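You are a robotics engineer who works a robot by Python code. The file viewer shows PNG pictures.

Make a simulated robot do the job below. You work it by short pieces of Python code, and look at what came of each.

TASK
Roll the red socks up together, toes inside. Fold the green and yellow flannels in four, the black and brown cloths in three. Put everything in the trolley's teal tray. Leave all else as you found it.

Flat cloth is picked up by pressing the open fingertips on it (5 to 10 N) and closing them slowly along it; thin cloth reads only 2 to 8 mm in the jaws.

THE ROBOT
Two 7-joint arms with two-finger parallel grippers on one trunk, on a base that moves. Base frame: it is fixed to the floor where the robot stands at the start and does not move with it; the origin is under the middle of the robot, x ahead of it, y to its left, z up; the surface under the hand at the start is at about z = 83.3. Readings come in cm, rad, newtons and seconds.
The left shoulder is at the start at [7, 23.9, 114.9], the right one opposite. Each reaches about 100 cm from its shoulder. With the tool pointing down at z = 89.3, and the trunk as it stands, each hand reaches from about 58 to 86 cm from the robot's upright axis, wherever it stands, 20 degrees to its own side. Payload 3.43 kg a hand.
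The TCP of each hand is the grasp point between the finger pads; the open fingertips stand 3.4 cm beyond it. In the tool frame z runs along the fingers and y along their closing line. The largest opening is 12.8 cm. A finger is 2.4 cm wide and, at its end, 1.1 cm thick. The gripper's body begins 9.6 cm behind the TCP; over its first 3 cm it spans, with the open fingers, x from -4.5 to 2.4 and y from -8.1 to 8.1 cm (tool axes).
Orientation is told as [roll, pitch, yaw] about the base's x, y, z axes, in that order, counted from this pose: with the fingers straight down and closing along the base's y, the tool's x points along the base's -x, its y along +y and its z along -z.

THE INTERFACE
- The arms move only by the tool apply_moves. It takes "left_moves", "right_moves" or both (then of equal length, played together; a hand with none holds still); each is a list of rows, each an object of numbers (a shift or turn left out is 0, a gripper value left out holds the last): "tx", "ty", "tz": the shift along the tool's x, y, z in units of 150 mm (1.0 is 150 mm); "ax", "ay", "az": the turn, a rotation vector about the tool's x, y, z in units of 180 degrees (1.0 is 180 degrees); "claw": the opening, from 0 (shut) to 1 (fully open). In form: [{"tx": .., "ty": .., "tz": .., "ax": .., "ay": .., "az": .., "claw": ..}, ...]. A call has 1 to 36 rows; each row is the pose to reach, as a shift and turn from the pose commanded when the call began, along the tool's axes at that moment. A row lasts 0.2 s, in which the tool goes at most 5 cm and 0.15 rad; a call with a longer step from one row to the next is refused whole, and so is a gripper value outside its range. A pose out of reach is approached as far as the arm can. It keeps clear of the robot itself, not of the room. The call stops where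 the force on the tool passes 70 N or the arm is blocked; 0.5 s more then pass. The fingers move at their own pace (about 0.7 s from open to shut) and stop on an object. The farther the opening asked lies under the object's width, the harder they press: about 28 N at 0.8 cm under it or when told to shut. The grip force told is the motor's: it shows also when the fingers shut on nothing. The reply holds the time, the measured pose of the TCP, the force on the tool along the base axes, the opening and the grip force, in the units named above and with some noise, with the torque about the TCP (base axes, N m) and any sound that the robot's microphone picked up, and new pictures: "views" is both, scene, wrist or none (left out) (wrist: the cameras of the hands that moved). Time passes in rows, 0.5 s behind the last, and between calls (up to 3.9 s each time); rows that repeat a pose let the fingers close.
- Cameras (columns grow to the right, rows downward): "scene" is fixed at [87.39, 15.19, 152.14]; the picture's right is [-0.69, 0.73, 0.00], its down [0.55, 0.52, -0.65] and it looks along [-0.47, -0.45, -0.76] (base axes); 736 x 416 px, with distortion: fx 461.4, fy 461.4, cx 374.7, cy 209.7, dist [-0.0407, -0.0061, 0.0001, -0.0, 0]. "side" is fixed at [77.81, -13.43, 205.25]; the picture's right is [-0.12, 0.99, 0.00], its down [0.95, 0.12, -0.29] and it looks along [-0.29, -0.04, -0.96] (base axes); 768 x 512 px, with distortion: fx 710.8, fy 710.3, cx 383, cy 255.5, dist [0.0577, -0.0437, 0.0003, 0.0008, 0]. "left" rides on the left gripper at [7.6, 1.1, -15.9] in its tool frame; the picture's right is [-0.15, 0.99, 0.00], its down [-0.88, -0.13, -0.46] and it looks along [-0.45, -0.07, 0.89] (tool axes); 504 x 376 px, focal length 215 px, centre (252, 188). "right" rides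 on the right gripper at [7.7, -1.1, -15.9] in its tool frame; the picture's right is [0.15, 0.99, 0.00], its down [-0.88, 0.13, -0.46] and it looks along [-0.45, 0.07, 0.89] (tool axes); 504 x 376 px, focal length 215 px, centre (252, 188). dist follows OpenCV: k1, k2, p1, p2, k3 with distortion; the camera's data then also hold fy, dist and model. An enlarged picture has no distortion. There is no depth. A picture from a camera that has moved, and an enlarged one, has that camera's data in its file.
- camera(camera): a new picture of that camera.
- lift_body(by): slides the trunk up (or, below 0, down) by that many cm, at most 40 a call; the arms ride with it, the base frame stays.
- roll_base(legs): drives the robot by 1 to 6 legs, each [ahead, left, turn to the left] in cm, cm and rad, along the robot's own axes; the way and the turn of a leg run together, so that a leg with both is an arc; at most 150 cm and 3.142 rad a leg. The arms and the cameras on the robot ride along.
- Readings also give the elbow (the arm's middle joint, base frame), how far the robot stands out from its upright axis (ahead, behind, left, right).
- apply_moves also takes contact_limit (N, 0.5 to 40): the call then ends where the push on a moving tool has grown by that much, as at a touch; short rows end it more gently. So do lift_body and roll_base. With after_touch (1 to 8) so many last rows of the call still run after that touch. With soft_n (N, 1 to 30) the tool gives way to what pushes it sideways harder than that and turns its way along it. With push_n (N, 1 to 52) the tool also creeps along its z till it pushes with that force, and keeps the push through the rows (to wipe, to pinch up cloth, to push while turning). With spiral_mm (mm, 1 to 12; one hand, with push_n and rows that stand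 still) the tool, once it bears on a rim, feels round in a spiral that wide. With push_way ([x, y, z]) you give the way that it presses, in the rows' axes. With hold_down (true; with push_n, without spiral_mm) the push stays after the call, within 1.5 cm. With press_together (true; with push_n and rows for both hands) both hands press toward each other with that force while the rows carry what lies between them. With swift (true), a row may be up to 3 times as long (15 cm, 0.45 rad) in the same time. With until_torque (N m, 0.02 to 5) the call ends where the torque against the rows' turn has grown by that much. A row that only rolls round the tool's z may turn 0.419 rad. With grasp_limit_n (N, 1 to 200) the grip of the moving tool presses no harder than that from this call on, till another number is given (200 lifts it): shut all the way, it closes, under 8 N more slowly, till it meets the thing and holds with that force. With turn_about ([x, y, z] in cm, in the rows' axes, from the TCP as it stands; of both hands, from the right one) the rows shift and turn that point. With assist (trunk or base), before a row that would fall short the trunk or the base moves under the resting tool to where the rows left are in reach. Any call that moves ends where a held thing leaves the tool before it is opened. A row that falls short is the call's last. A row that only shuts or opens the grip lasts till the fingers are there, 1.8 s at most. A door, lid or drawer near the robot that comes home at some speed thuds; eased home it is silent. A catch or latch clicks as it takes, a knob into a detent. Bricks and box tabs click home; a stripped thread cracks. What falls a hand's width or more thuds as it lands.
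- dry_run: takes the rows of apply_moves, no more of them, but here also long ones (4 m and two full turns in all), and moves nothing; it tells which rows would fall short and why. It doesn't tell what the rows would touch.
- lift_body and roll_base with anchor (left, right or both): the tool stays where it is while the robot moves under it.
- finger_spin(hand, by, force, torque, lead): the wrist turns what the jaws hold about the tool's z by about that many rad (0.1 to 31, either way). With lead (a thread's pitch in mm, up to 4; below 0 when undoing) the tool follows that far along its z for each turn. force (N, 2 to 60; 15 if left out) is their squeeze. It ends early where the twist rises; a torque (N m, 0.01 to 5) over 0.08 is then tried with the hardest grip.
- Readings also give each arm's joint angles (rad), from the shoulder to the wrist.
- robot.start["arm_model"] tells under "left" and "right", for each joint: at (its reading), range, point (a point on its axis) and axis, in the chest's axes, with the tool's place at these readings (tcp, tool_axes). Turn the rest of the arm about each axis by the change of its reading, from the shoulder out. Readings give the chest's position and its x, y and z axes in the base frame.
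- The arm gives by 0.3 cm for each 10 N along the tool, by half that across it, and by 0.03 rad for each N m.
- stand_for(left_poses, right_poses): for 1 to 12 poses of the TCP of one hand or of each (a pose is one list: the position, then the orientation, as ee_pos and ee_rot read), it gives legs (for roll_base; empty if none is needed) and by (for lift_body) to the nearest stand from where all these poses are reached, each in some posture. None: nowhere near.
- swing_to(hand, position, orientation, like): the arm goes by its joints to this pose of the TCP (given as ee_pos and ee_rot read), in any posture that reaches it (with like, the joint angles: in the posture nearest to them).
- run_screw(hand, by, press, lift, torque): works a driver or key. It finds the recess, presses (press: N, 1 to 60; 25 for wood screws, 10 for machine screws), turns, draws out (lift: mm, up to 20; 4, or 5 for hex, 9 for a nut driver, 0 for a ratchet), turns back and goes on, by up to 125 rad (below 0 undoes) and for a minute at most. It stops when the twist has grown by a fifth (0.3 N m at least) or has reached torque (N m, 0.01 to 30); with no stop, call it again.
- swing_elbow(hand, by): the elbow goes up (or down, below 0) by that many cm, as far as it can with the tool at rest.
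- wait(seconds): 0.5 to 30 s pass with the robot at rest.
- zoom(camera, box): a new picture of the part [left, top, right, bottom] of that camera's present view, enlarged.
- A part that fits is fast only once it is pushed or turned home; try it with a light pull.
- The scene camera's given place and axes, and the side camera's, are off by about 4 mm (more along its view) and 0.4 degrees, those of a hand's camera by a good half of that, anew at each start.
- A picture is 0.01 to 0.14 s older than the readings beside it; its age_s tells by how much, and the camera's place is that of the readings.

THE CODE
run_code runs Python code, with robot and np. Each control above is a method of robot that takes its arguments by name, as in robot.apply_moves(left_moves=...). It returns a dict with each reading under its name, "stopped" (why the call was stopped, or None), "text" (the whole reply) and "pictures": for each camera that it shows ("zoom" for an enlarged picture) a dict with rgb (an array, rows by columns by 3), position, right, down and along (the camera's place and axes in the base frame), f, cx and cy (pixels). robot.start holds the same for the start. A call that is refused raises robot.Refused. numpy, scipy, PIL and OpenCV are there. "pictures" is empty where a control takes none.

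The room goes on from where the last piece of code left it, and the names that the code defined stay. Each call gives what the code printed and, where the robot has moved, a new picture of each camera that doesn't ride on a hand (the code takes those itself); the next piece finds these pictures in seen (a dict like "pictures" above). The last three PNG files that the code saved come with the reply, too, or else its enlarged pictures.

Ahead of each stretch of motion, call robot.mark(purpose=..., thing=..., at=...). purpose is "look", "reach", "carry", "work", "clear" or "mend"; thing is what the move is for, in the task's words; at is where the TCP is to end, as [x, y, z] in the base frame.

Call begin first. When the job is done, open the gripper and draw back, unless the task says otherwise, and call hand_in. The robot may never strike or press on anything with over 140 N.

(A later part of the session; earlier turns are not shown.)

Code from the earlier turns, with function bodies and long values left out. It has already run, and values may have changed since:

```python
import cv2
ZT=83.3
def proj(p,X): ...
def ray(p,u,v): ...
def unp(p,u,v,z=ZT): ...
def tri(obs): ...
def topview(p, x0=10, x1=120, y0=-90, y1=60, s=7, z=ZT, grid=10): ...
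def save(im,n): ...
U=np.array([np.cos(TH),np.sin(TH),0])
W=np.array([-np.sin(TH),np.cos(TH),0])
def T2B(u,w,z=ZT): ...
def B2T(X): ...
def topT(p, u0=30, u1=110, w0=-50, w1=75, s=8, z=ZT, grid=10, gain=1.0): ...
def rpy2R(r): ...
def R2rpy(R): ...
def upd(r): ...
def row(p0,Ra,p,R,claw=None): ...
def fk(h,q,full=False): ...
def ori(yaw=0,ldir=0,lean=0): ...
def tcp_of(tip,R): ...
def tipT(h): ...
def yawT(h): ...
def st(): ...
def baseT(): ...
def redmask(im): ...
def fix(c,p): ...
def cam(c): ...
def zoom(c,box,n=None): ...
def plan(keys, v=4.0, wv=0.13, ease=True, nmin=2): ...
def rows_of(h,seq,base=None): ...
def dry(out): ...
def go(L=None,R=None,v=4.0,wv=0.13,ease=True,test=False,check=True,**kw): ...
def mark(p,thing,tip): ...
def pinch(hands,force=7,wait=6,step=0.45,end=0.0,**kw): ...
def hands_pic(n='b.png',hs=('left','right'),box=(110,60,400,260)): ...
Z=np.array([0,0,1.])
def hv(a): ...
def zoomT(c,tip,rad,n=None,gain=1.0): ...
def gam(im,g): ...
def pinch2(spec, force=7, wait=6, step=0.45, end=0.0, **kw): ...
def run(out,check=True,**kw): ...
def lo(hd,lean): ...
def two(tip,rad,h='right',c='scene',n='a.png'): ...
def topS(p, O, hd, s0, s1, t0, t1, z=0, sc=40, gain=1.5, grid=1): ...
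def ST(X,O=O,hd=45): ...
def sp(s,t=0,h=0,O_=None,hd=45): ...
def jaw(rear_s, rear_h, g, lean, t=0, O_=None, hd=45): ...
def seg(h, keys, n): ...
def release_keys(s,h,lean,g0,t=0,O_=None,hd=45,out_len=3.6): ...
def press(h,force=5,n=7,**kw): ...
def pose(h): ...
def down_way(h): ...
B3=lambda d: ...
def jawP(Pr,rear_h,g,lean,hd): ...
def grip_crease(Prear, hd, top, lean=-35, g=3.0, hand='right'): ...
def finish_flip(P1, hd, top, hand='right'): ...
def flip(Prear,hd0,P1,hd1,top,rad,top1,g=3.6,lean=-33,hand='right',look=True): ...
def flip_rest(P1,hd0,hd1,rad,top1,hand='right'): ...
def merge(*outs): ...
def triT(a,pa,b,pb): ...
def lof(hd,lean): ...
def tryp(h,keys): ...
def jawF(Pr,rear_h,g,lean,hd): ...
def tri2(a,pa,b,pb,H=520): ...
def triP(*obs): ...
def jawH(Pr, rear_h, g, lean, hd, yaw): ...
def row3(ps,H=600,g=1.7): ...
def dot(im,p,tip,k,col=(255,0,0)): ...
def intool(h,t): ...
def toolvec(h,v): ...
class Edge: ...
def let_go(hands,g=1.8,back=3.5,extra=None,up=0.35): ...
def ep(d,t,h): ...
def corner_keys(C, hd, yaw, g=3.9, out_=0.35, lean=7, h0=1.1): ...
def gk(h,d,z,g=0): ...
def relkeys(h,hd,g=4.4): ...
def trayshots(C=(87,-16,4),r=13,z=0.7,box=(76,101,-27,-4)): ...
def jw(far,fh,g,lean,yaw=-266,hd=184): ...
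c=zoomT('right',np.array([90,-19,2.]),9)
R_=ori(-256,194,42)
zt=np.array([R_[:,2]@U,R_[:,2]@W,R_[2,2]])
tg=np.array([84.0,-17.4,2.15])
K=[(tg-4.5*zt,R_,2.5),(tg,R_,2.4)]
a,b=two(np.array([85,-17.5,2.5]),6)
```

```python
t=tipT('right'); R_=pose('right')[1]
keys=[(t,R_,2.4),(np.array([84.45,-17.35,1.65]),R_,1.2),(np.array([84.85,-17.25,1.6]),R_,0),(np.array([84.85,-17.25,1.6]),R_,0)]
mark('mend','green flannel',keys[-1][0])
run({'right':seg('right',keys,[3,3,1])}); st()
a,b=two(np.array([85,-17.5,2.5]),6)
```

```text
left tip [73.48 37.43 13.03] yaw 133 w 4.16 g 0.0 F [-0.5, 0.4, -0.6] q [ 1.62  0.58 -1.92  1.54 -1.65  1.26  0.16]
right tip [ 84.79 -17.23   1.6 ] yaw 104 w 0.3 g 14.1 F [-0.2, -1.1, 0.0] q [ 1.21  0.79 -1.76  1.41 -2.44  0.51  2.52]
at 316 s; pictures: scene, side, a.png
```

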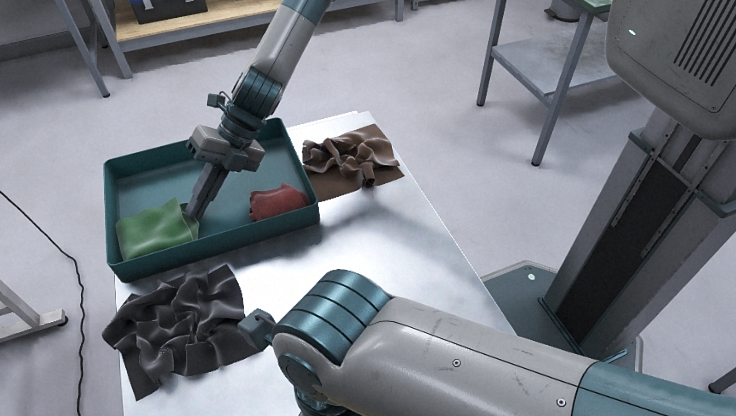

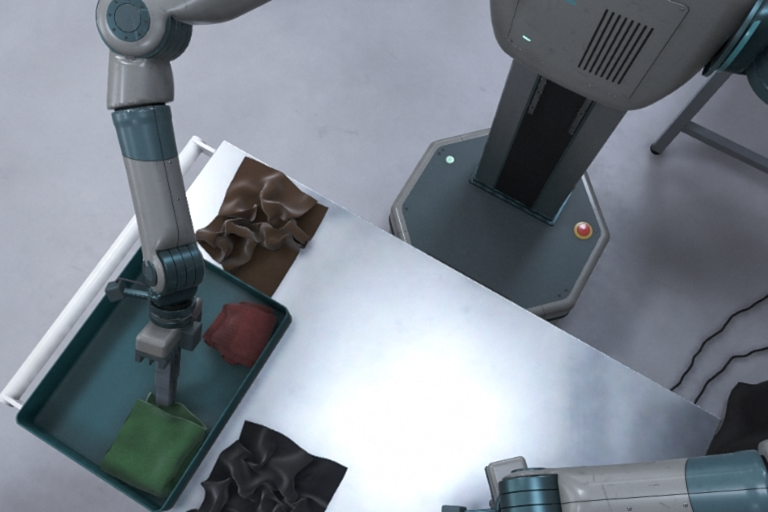

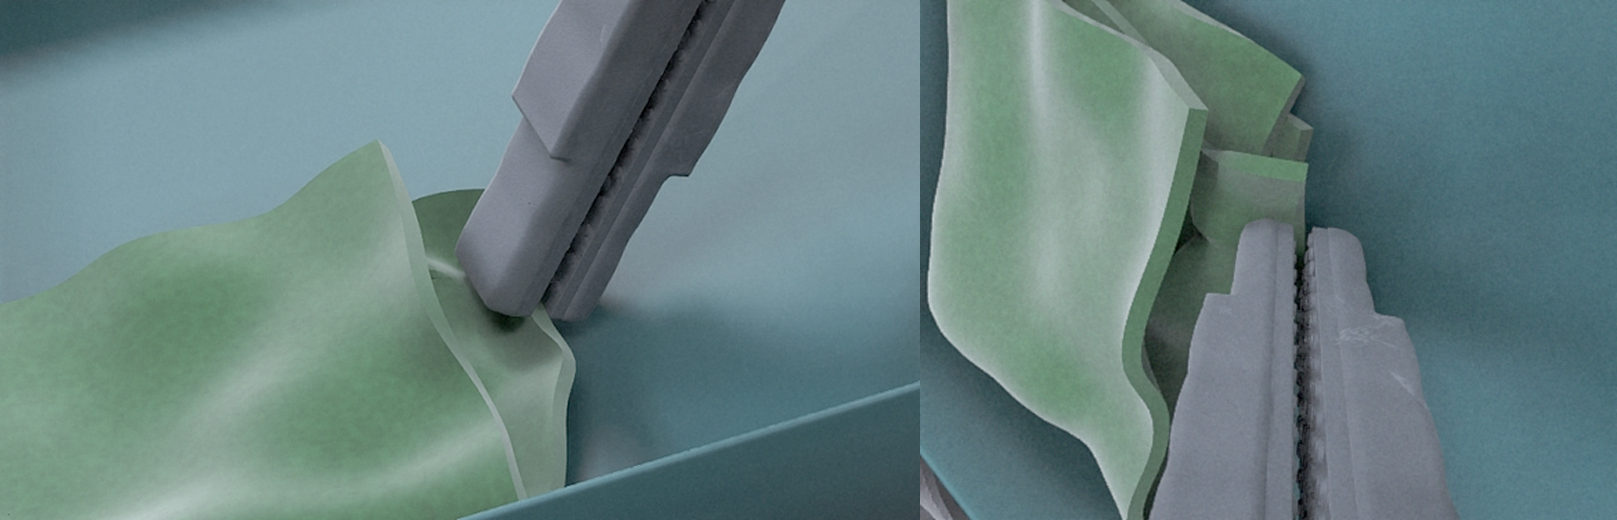

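```python
K=[(np.array([86.2,-17.2,6.6]),ori(-259,191,37),0),(np.array([91.0,-17.0,11.0]),ori(-262,188,28),0)]
mark('mend','green flannel',K[-1][0])
go(R=K,v=1.7); st()
a,b=two(np.array([92,-17.5,5]),9)
```

```text
left tip [73.49 37.47 13.02] yaw 133 w 4.16 g 0.0 F [-0.3, 0.4, -0.4] q [ 1.62  0.59 -1.92  1.55 -1.65  1.27  0.16]
right tip [ 90.97 -16.9   10.97] yaw 98 w 0.27 g 13.7 F [-0.4, -0.8, -0.7] q [ 1.48  0.61 -1.85  1.13 -1.74  0.79  2.09]
at 319 s; pictures: scene, side, a.png
```

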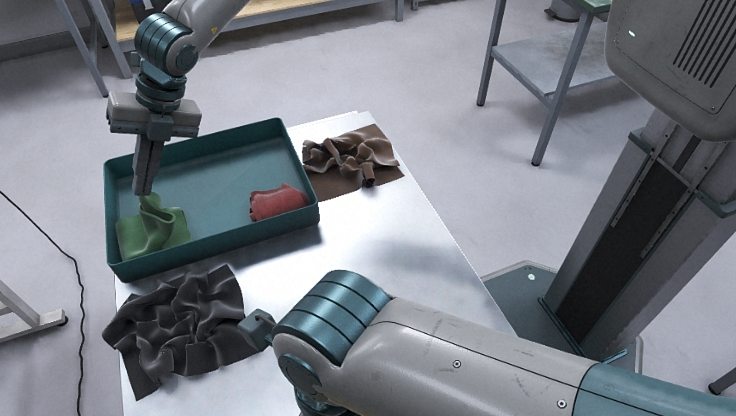

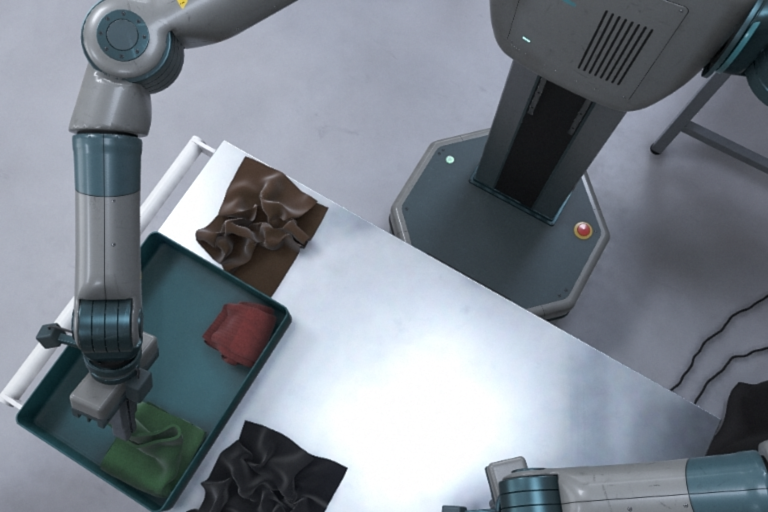

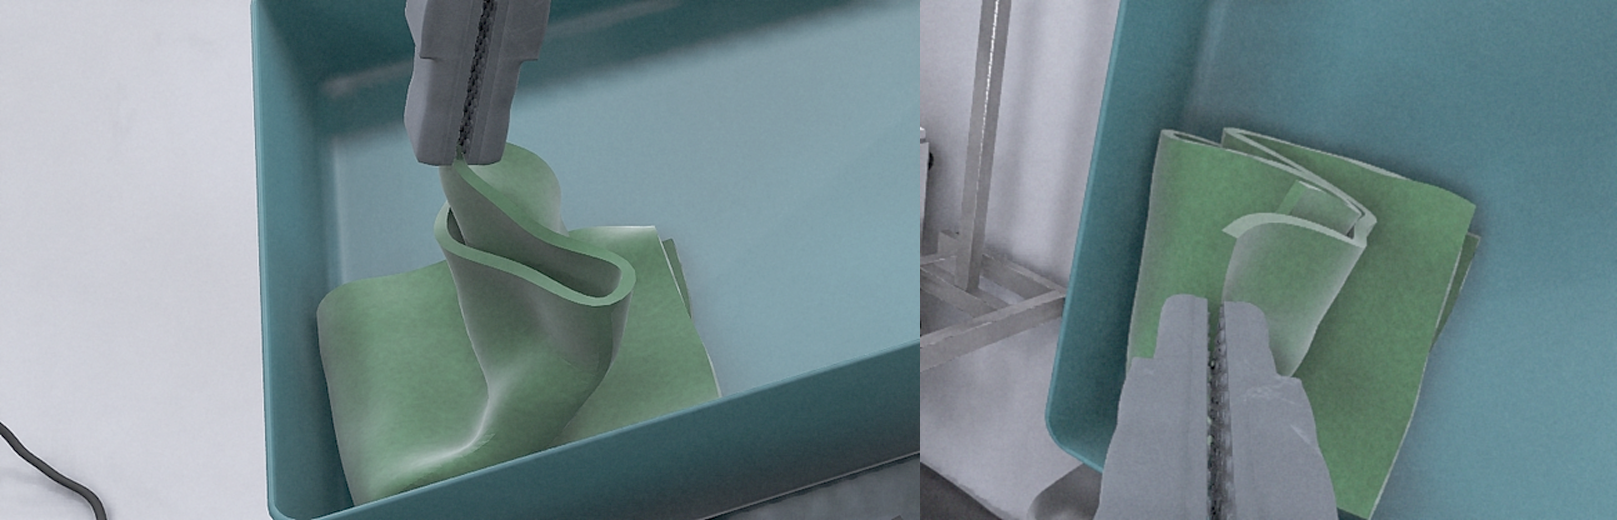

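```python
K=[(np.array([93.0,-16.8,12.8]),ori(-263,187,27),0),(np.array([95.3,-16.6,13.6]),ori(-264,186,26),0)]
mark('mend','green flannel',K[-1][0])
go(R=K,v=1.3); st()
a,b=two(np.array([94,-17.5,5]),9)
```

```text
left tip [73.48 37.46 13.02] yaw 133 w 4.16 g 0.0 F [-0.6, 0.4, -0.5] q [ 1.62  0.59 -1.92  1.55 -1.65  1.27  0.16]
right tip [ 95.39 -16.65  13.66] yaw 96 w 0.27 g 13.1 F [-0.3, -0.5, -0.5] q [ 1.49  0.47 -1.78  0.85 -1.61  0.89  1.9 ]
at 321 s; pictures: scene, side, a.png
```

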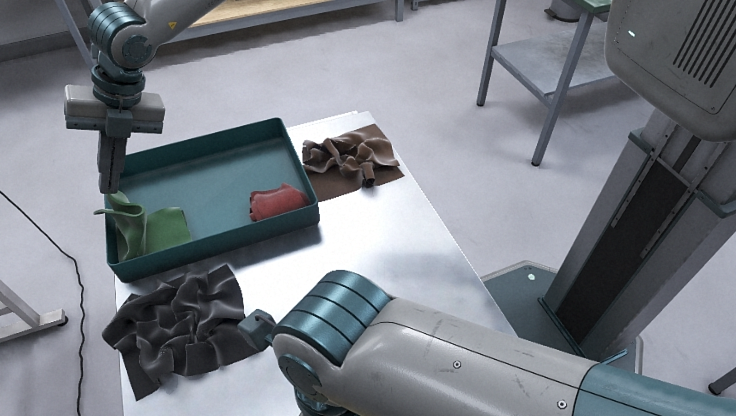

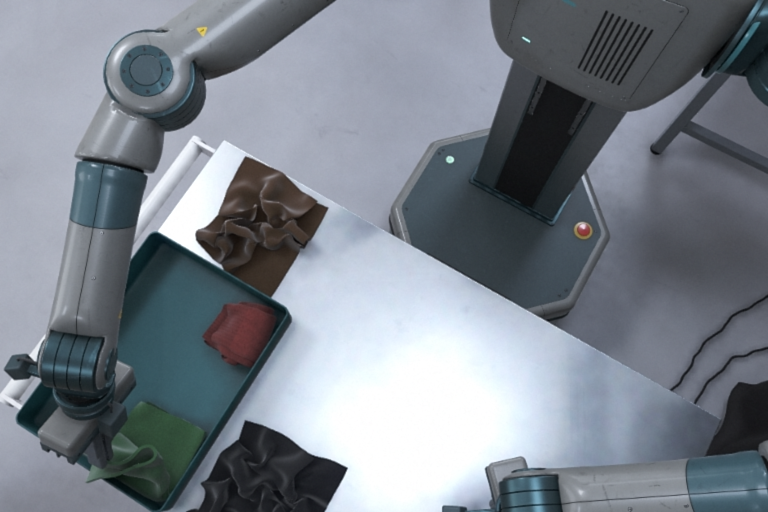

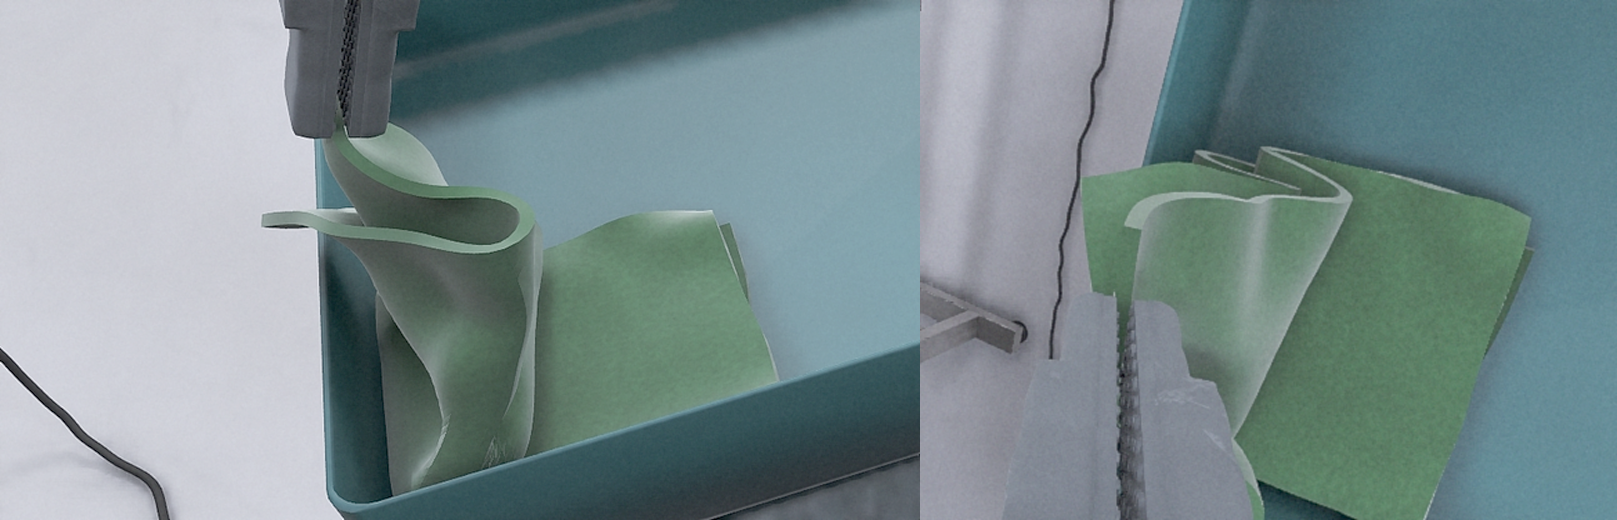

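```python
K=[(np.array([97.3,-16.5,15.7]),ori(-264,186,27),0),(np.array([99.6,-16.4,14.6]),ori(-265,185,30),0),(np.array([99.6,-16.4,13.2]),ori(-265,185,30),0)]
mark('mend','green flannel',K[-1][0])
go(R=K,v=1.2); st()
a,b=two(np.array([96,-17.5,5]),9)
```

```text
left tip [73.48 37.47 13.02] yaw 133 w 4.16 g 0.1 F [-0.6, 0.2, -0.4] q [ 1.62  0.59 -1.92  1.55 -1.65  1.27  0.16]
right tip [ 99.48 -16.4   13.19] yaw 95 w 0.27 g 13.5 F [0.2, -0.9, 0.1] q [ 1.44  0.36 -1.74  0.6  -1.57  0.83  1.77]
at 324 s; pictures: scene, side, a.png
```

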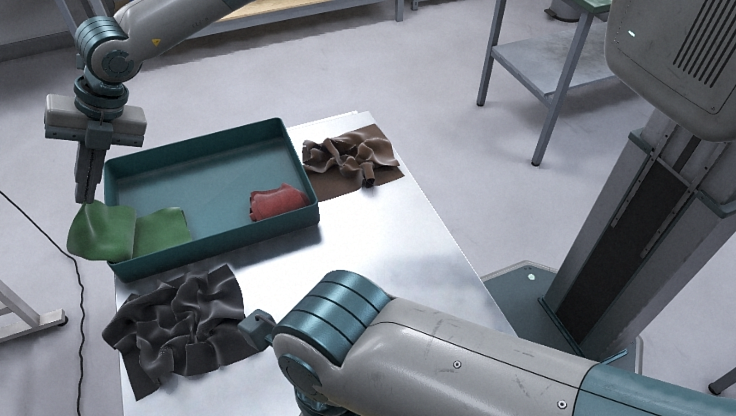

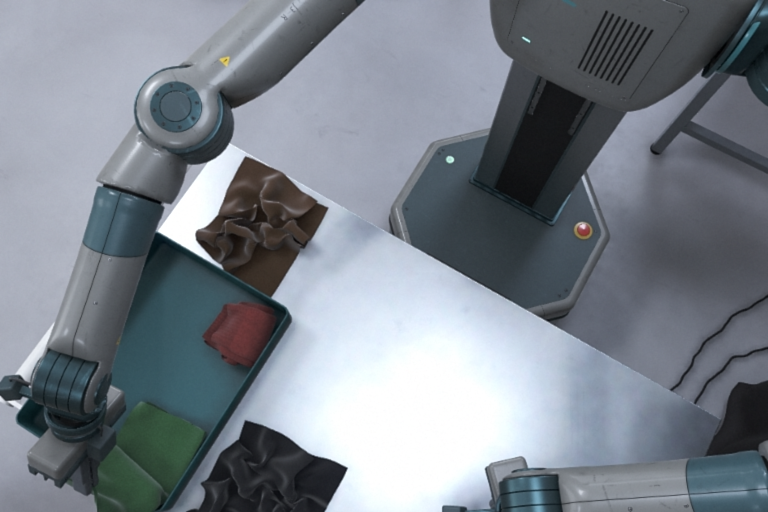

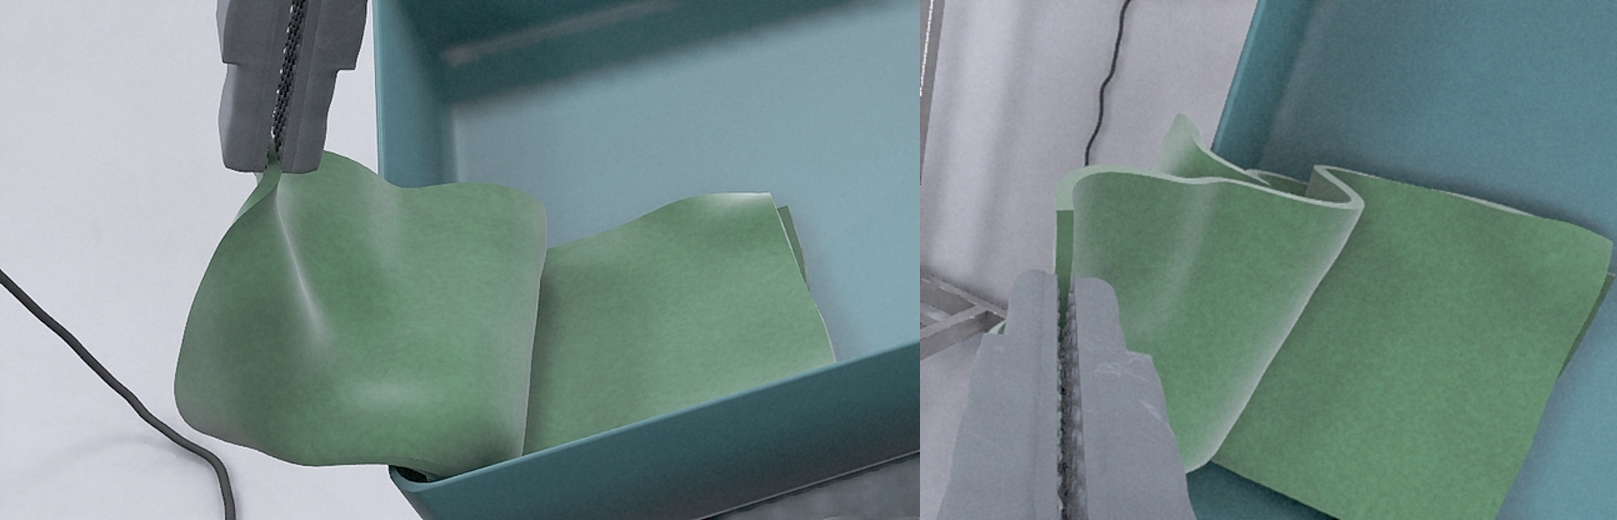

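```python
K=[(np.array([97.0,-16.6,15.3]),ori(-264,186,28),0),(np.array([92.5,-16.8,14.0]),ori(-263,187,30),0),(np.array([88.0,-17.0,10.5]),ori(-262,188,35),0),(np.array([85.3,-17.2,6.0]),ori(-260,190,40),0)]
mark('mend','green flannel',K[-1][0])
go(R=K,v=1.5); st()
a,b=two(np.array([92,-16.5,4]),10)
p=zoomT('side',np.array([91,-15,3.]),12); save(topT(p,78,103,-27,-4,s=30,z=ZT+2,grid=2,gain=1.6),'b.png')
```

```text
left tip [73.48 37.43 13.02] yaw 133 w 4.16 g 0.0 F [-0.4, 0.1, -0.2] q [ 1.62  0.58 -1.92  1.54 -1.66  1.26  0.16]
right tip [ 85.36 -17.15   6.02] yaw 100 w 0.27 g 13.2 F [0.4, -0.8, -0.2] q [ 1.35  0.79 -1.85  1.47 -2.36  0.61  2.6 ]
at 328 s; pictures: scene, side, a.png, b.png
```

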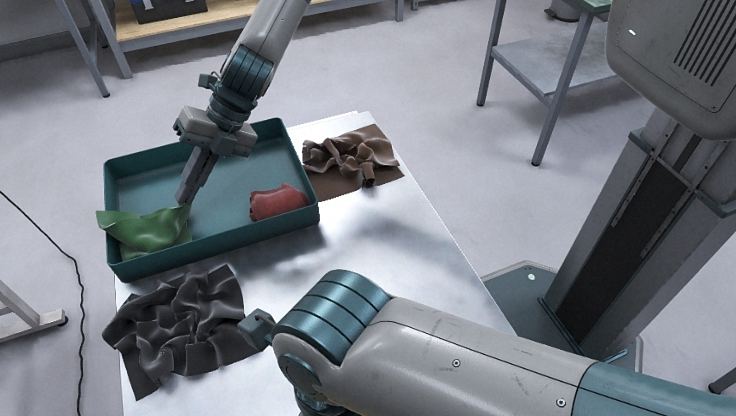

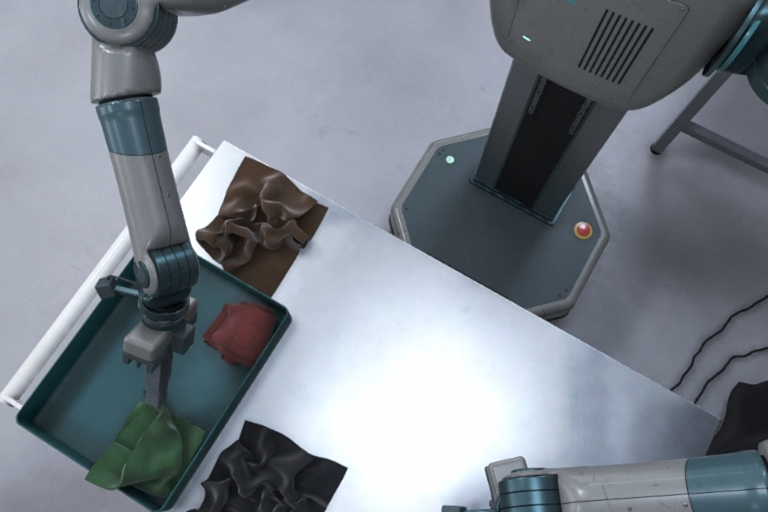

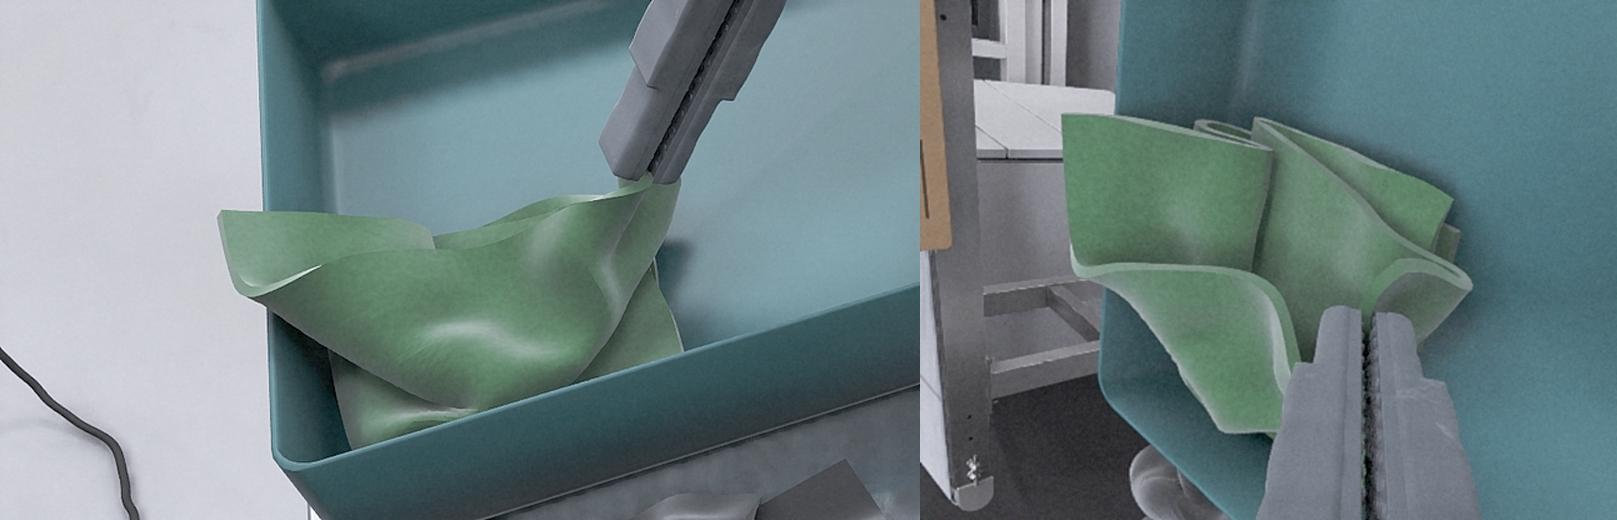

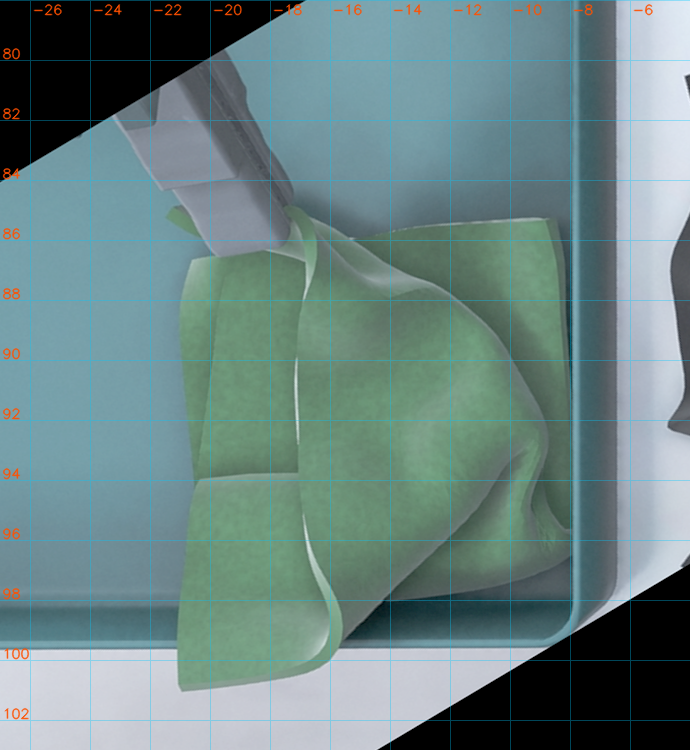

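```python
KR=[(np.array([89.5,-16.8,17.]),ori(-258,188,28),0),(np.array([88,-15.5,30.]),ori(-254,188,20),0),(np.array([82,-10,39.]),ori(-250,188,10),0),(np.array([70,9,39.]),ori(-244,188,4),0),(np.array([63.5,20,36.]),ori(-240,188,0),0)]
KL=[(np.array([62,40,13.]),ori(105,200,4),4.0),(np.array([48,38,11.]),ori(80,170,5),3.9)]
out=merge(plan({'right':KR},v=3.2),plan({'left':KL},v=2.5)); print(len(out['right']),dry(out))
mark('mend','green flannel',KR[-1][0])
run(out); st()
a=zoomT('scene',np.array([63,20,18.]),22); b=zoomT('side',np.array([63,20,15.]),20); save(row3([a,b],600,1.6),'a.png')
```

```text
25 every row is in reach
left tip [48.02 38.1  10.96] yaw 80 w 3.86 g 0.0 F [0.7, 0.3, 0.0] q [ 1.61  0.91 -2.04  2.38 -1.98  1.24 -0.2 ]
right tip [63.49 20.06 36.  ] yaw 120 w 0.27 g 13.6 F [0.0, -0.1, -0.6] q [ 1.95  0.12 -1.75  1.5  -1.19  1.47  2.38]
at 335 s; pictures: scene, side, a.png
```

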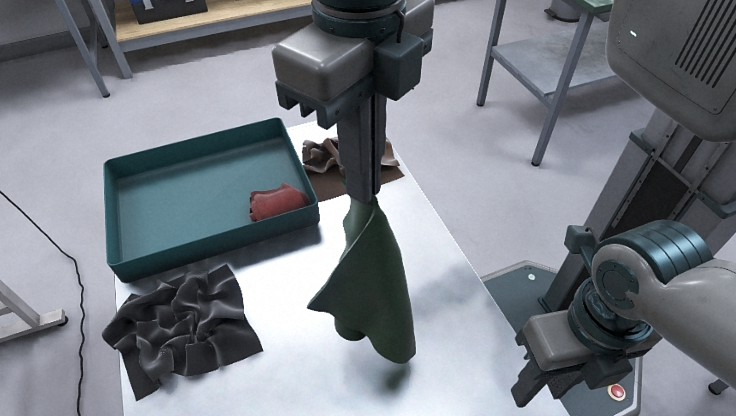

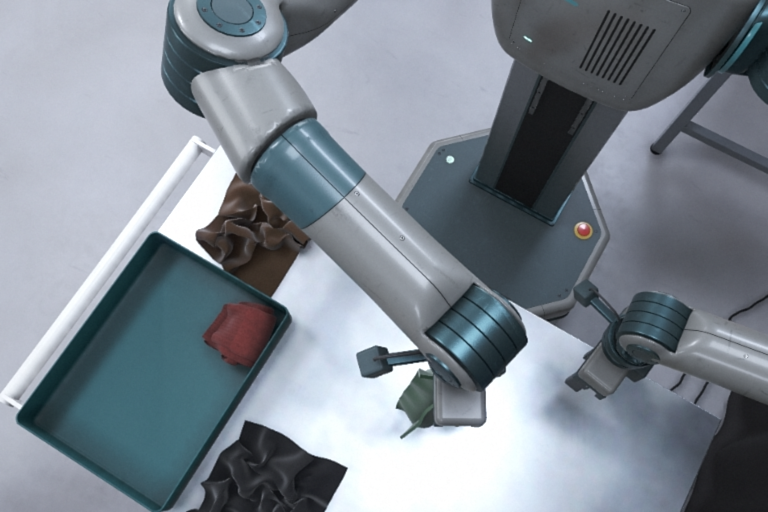

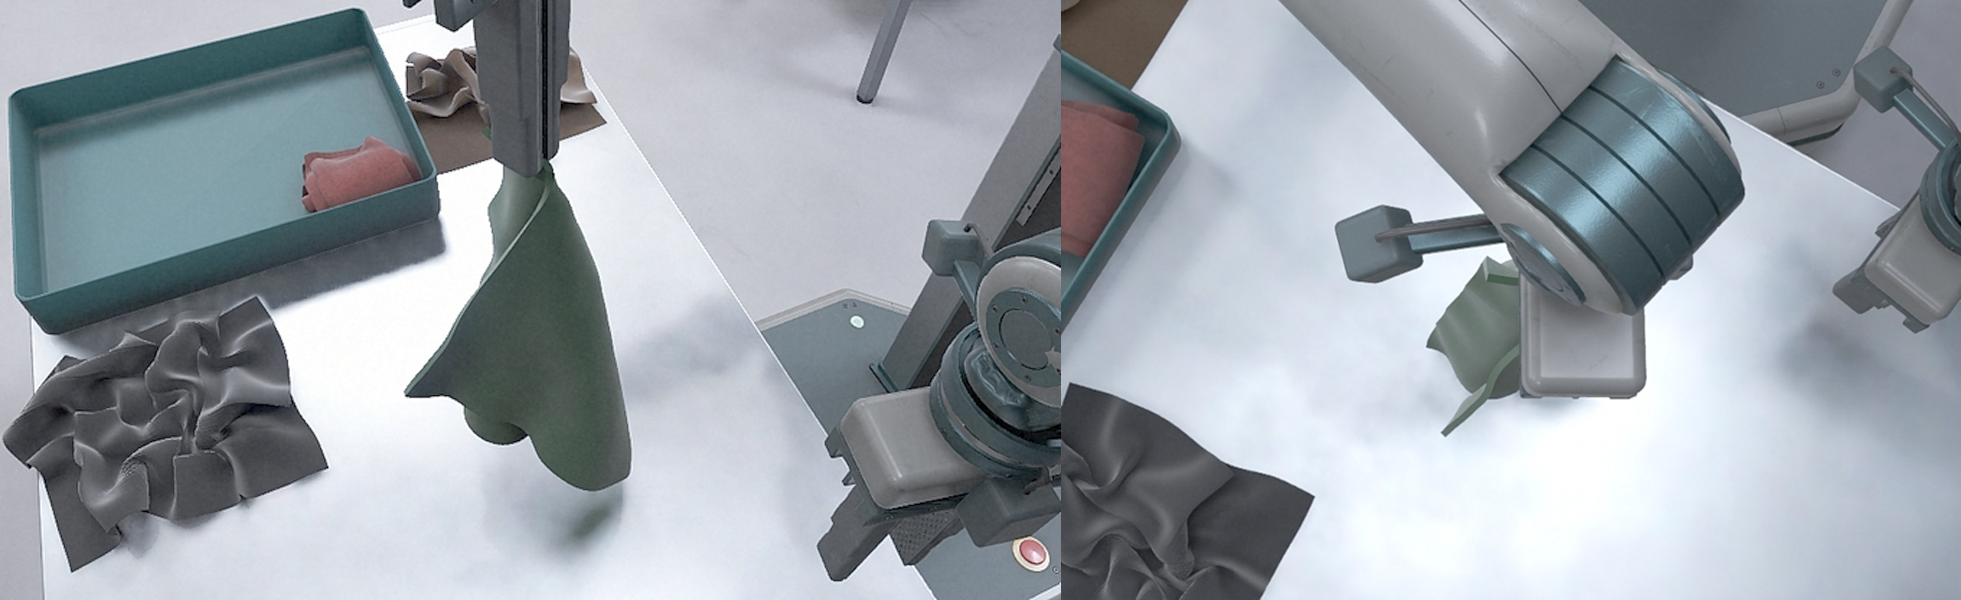

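```python
a=zoomT('scene',np.array([66,20,20.]),16); b=zoomT('side',np.array([66,20,18.]),12); c=cam('left'); d=cam('right')
save(gam(cv2.resize(a['rgb'],None,fx=1.6,fy=1.6,interpolation=cv2.INTER_CUBIC),1.7),'a.png'); save(gam(b['rgb'],1.6),'b.png'); save(row3([c,d],564,1.5),'c.png')
```

```text
at 339 s; pictures: a.png, b.png, c.png
```

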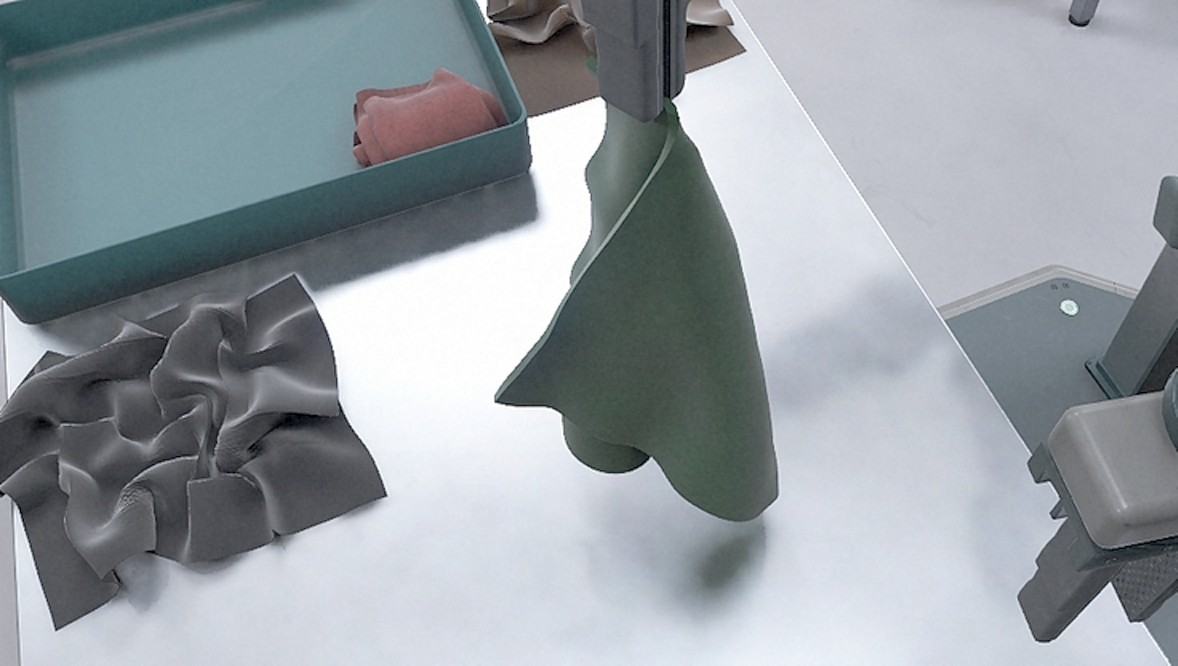

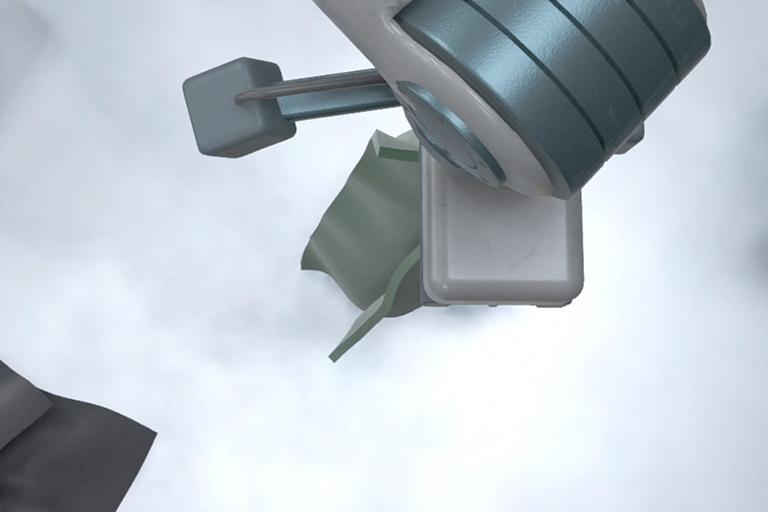

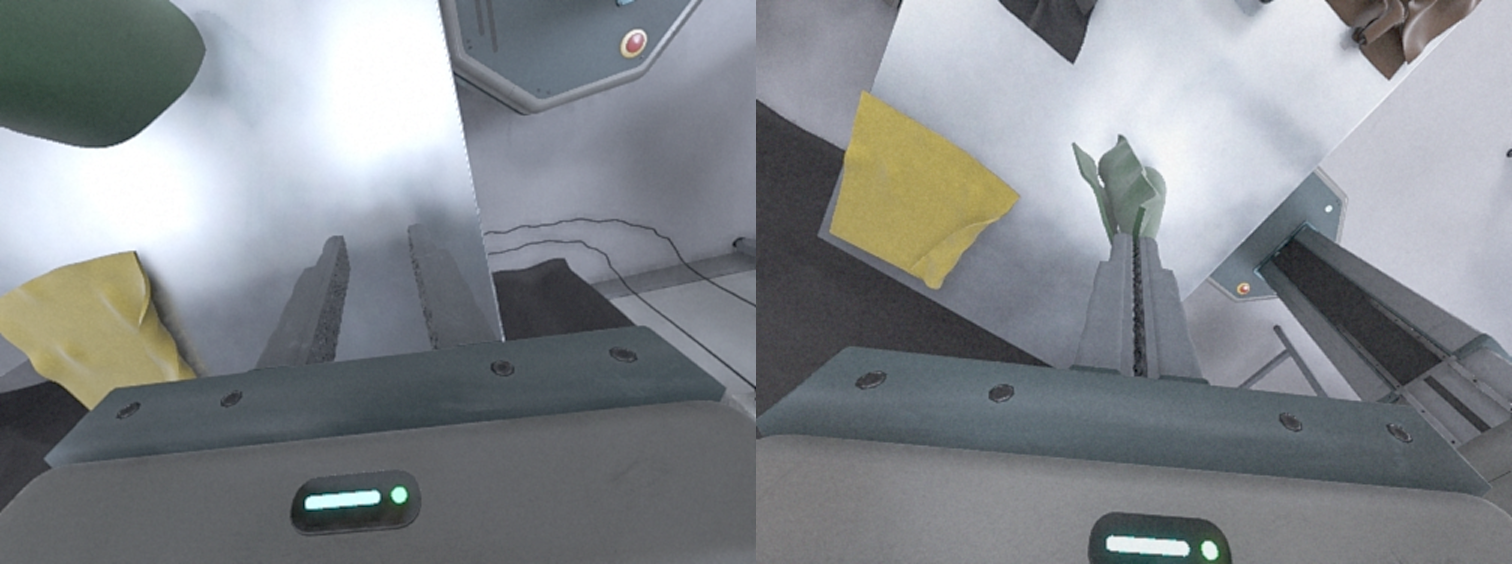

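```python
Bc,e=triP((a,497,400,1.6),(b,332,360,1),(d,1074-756,143,1.5)); print(Bc,e, np.linalg.norm(Bc-tipT('right')))
print(triP((a,560,305,1.6),(b,385,305,1)))
print(triP((a,778,495,1.6),(c,204,48,1.5)))
print(robot.start['arm_model']['right'].keys())
m=robot.start['arm_model']['right']; print(m['range'] if 'range' in m else m)
```

```text
[71.34 20.15 17.48] [0.26 0.2  0.46] 20.11287764523386
(array([67.94, 20.98, 24.91]), array([0.39, 0.39]))
(array([56.74, 23.43,  2.62]), array([0.93, 0.93]))
dict_keys(['at', 'range', 'point', 'axis', 'slides', 'tcp', 'tool_axes'])
[[-1.15192, 2.96706], [-0.40143, 2.56563], [-2.56563, 2.56563], [0.03491, 2.51327], [-2.86234, 2.86234], [-2.00713, 2.00713], [-3.00197, 3.00197]]
at 339 s; pictures: none, as the robot has not moved
```

```python
tRn=np.array([55.5,10,36.]); rot=75
Bp=tRn+7.85*hv(0.7+rot)+(17.5-36)*Z; ph=-13+rot
RLg=ori(ph,ph,57); zl=np.array([RLg[:,2]@U,RLg[:,2]@W,RLg[2,2]])
eup=-0.42*hv(ph)+0.907*Z
Gp=Bp+2.8*eup+1.4*zl
KR=[(tRn,ori(-240+rot,0,0),0)]
KL=[(np.array([57,32,21.]),ori(70,70,28),4.6),(Gp-7*zl,RLg,5.0)]
out=merge(plan({'right':KR},v=1.2,wv=0.1),plan({'left':KL},v=2.5,wv=0.09)); print(len(out['right']),dry(out),Gp)
mark('mend','green flannel',Gp)
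run(out); st()
```

```text
15 every row is in reach [56.34 15.53 19.28]
left tip [59.04 20.67 23.07] yaw 62 w 5.05 g 0.2 F [0.4, -0.5, 5.7] q [ 1.4   0.72 -1.62  1.58 -0.69  1.16 -1.5 ]
right tip [55.53  9.92 36.01] yaw -165 w 0.27 g 13.4 F [0.2, 0.3, -0.3] q [ 1.9   0.4  -1.6   1.94 -1.26  1.56  1.27]
at 343 s; pictures: scene, side
```

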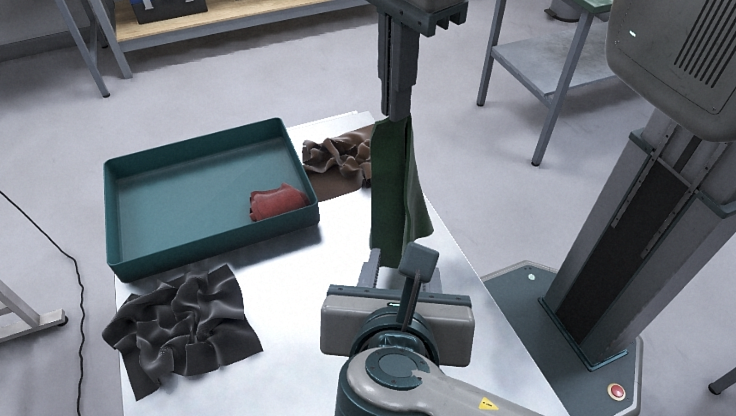

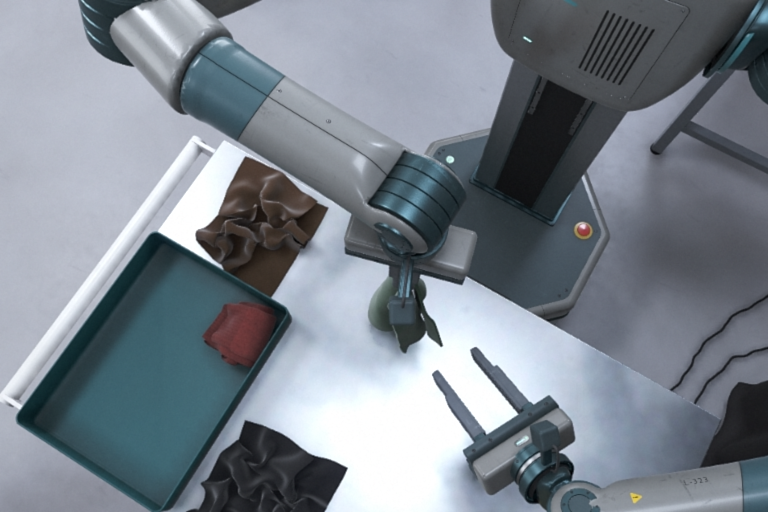

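```python
a=zoomT('scene',Bp+2*Z,12); b=zoomT('side',Bp+2*Z,10); c=cam('left'); d=cam('right')
save(gam(cv2.resize(a['rgb'],None,fx=1.6,fy=1.6,interpolation=cv2.INTER_CUBIC),1.7),'a.png'); save(gam(b['rgb'],1.6),'b.png'); save(row3([c,d],752,1.5),'c.png')
```

```text
at 345 s; pictures: a.png, b.png
```

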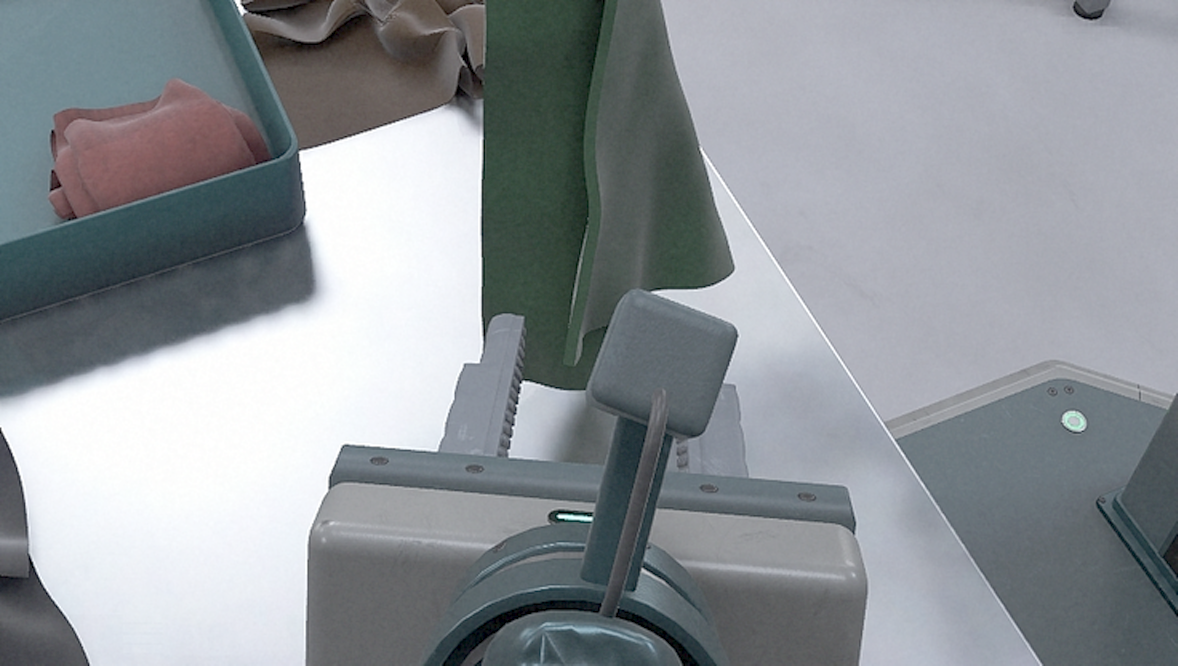

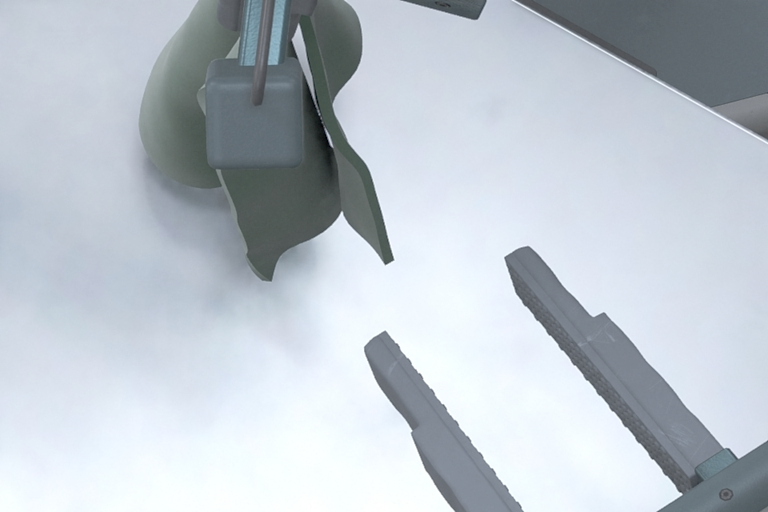

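```python
Bc,e=triP((a,571,364,1.6),(b,389,262,1)); print(Bc,e,Bp)
print(triP((a,593,215,1.6),(b,366,175,1)))
print(proj(c,T2B(Bc[0],Bc[1],ZT+Bc[2])))
save(gam(cv2.resize(c['rgb'],None,fx=2,fy=2,interpolation=cv2.INTER_CUBIC),1.5),'c.png')
```

```text
[57.67 17.68 17.98] [0.46 0.46] [57.44 17.61 17.5 ]
(array([56.06, 15.4 , 23.24]), array([0.35, 0.35]))
[252.95 170.61]
at 345 s; pictures: c.png
```

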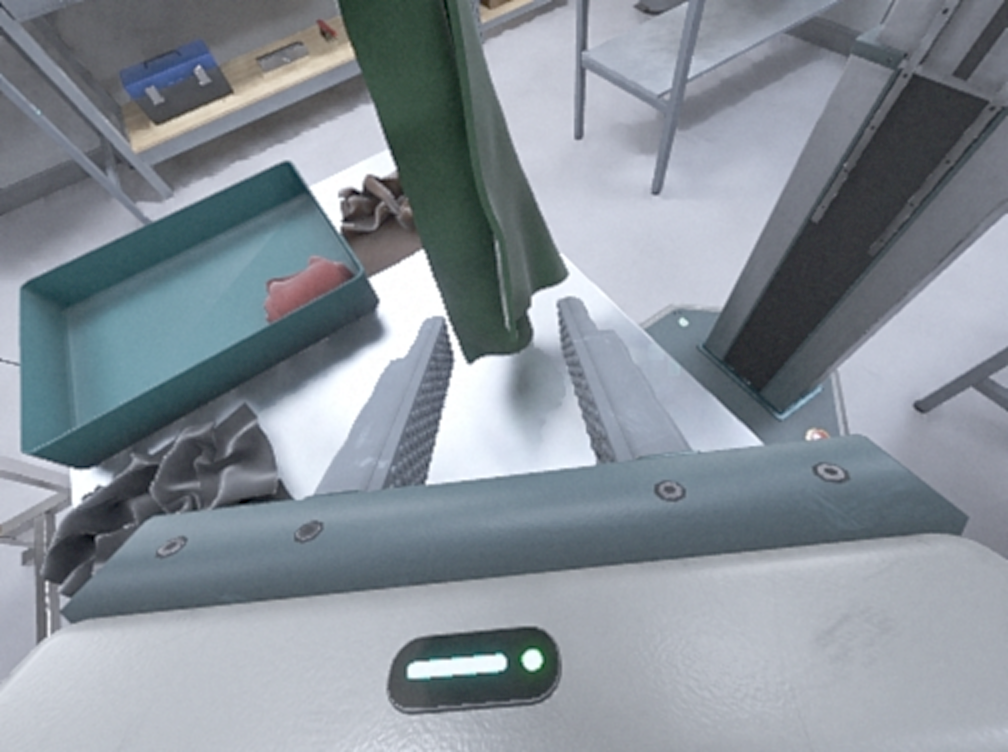

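```python
Gp=np.array([57.55,17.65,17.8])+2.8*eup+1.5*zl
o=plan({'left':[(Gp,RLg,3.6)]},v=2.0)
p_,R_,_=o['left'][-1]
o['left']+= [(p_,R_,2.0),(p_,R_,0),(p_,R_,0),(p_,R_,0)]
mark('mend','green flannel',Gp)
run(o); st()
c=zoom('left',(150,60,350,210)); b=zoomT('side',Gp,7); save(row3([c,b],520,1.6),'a.png')
```

```text
left tip [56.32 15.46 19.58] yaw 62 w 0.27 g 27.8 F [0.4, -0.3, 5.9] q [ 1.34  0.66 -1.64  1.66 -0.76  1.02 -1.45]
right tip [55.54  9.91 36.  ] yaw -165 w 0.27 g 13.2 F [0.3, 0.1, -0.4] q [ 1.9   0.4  -1.6   1.93 -1.26  1.56  1.27]
at 348 s; pictures: scene, side, a.png
```

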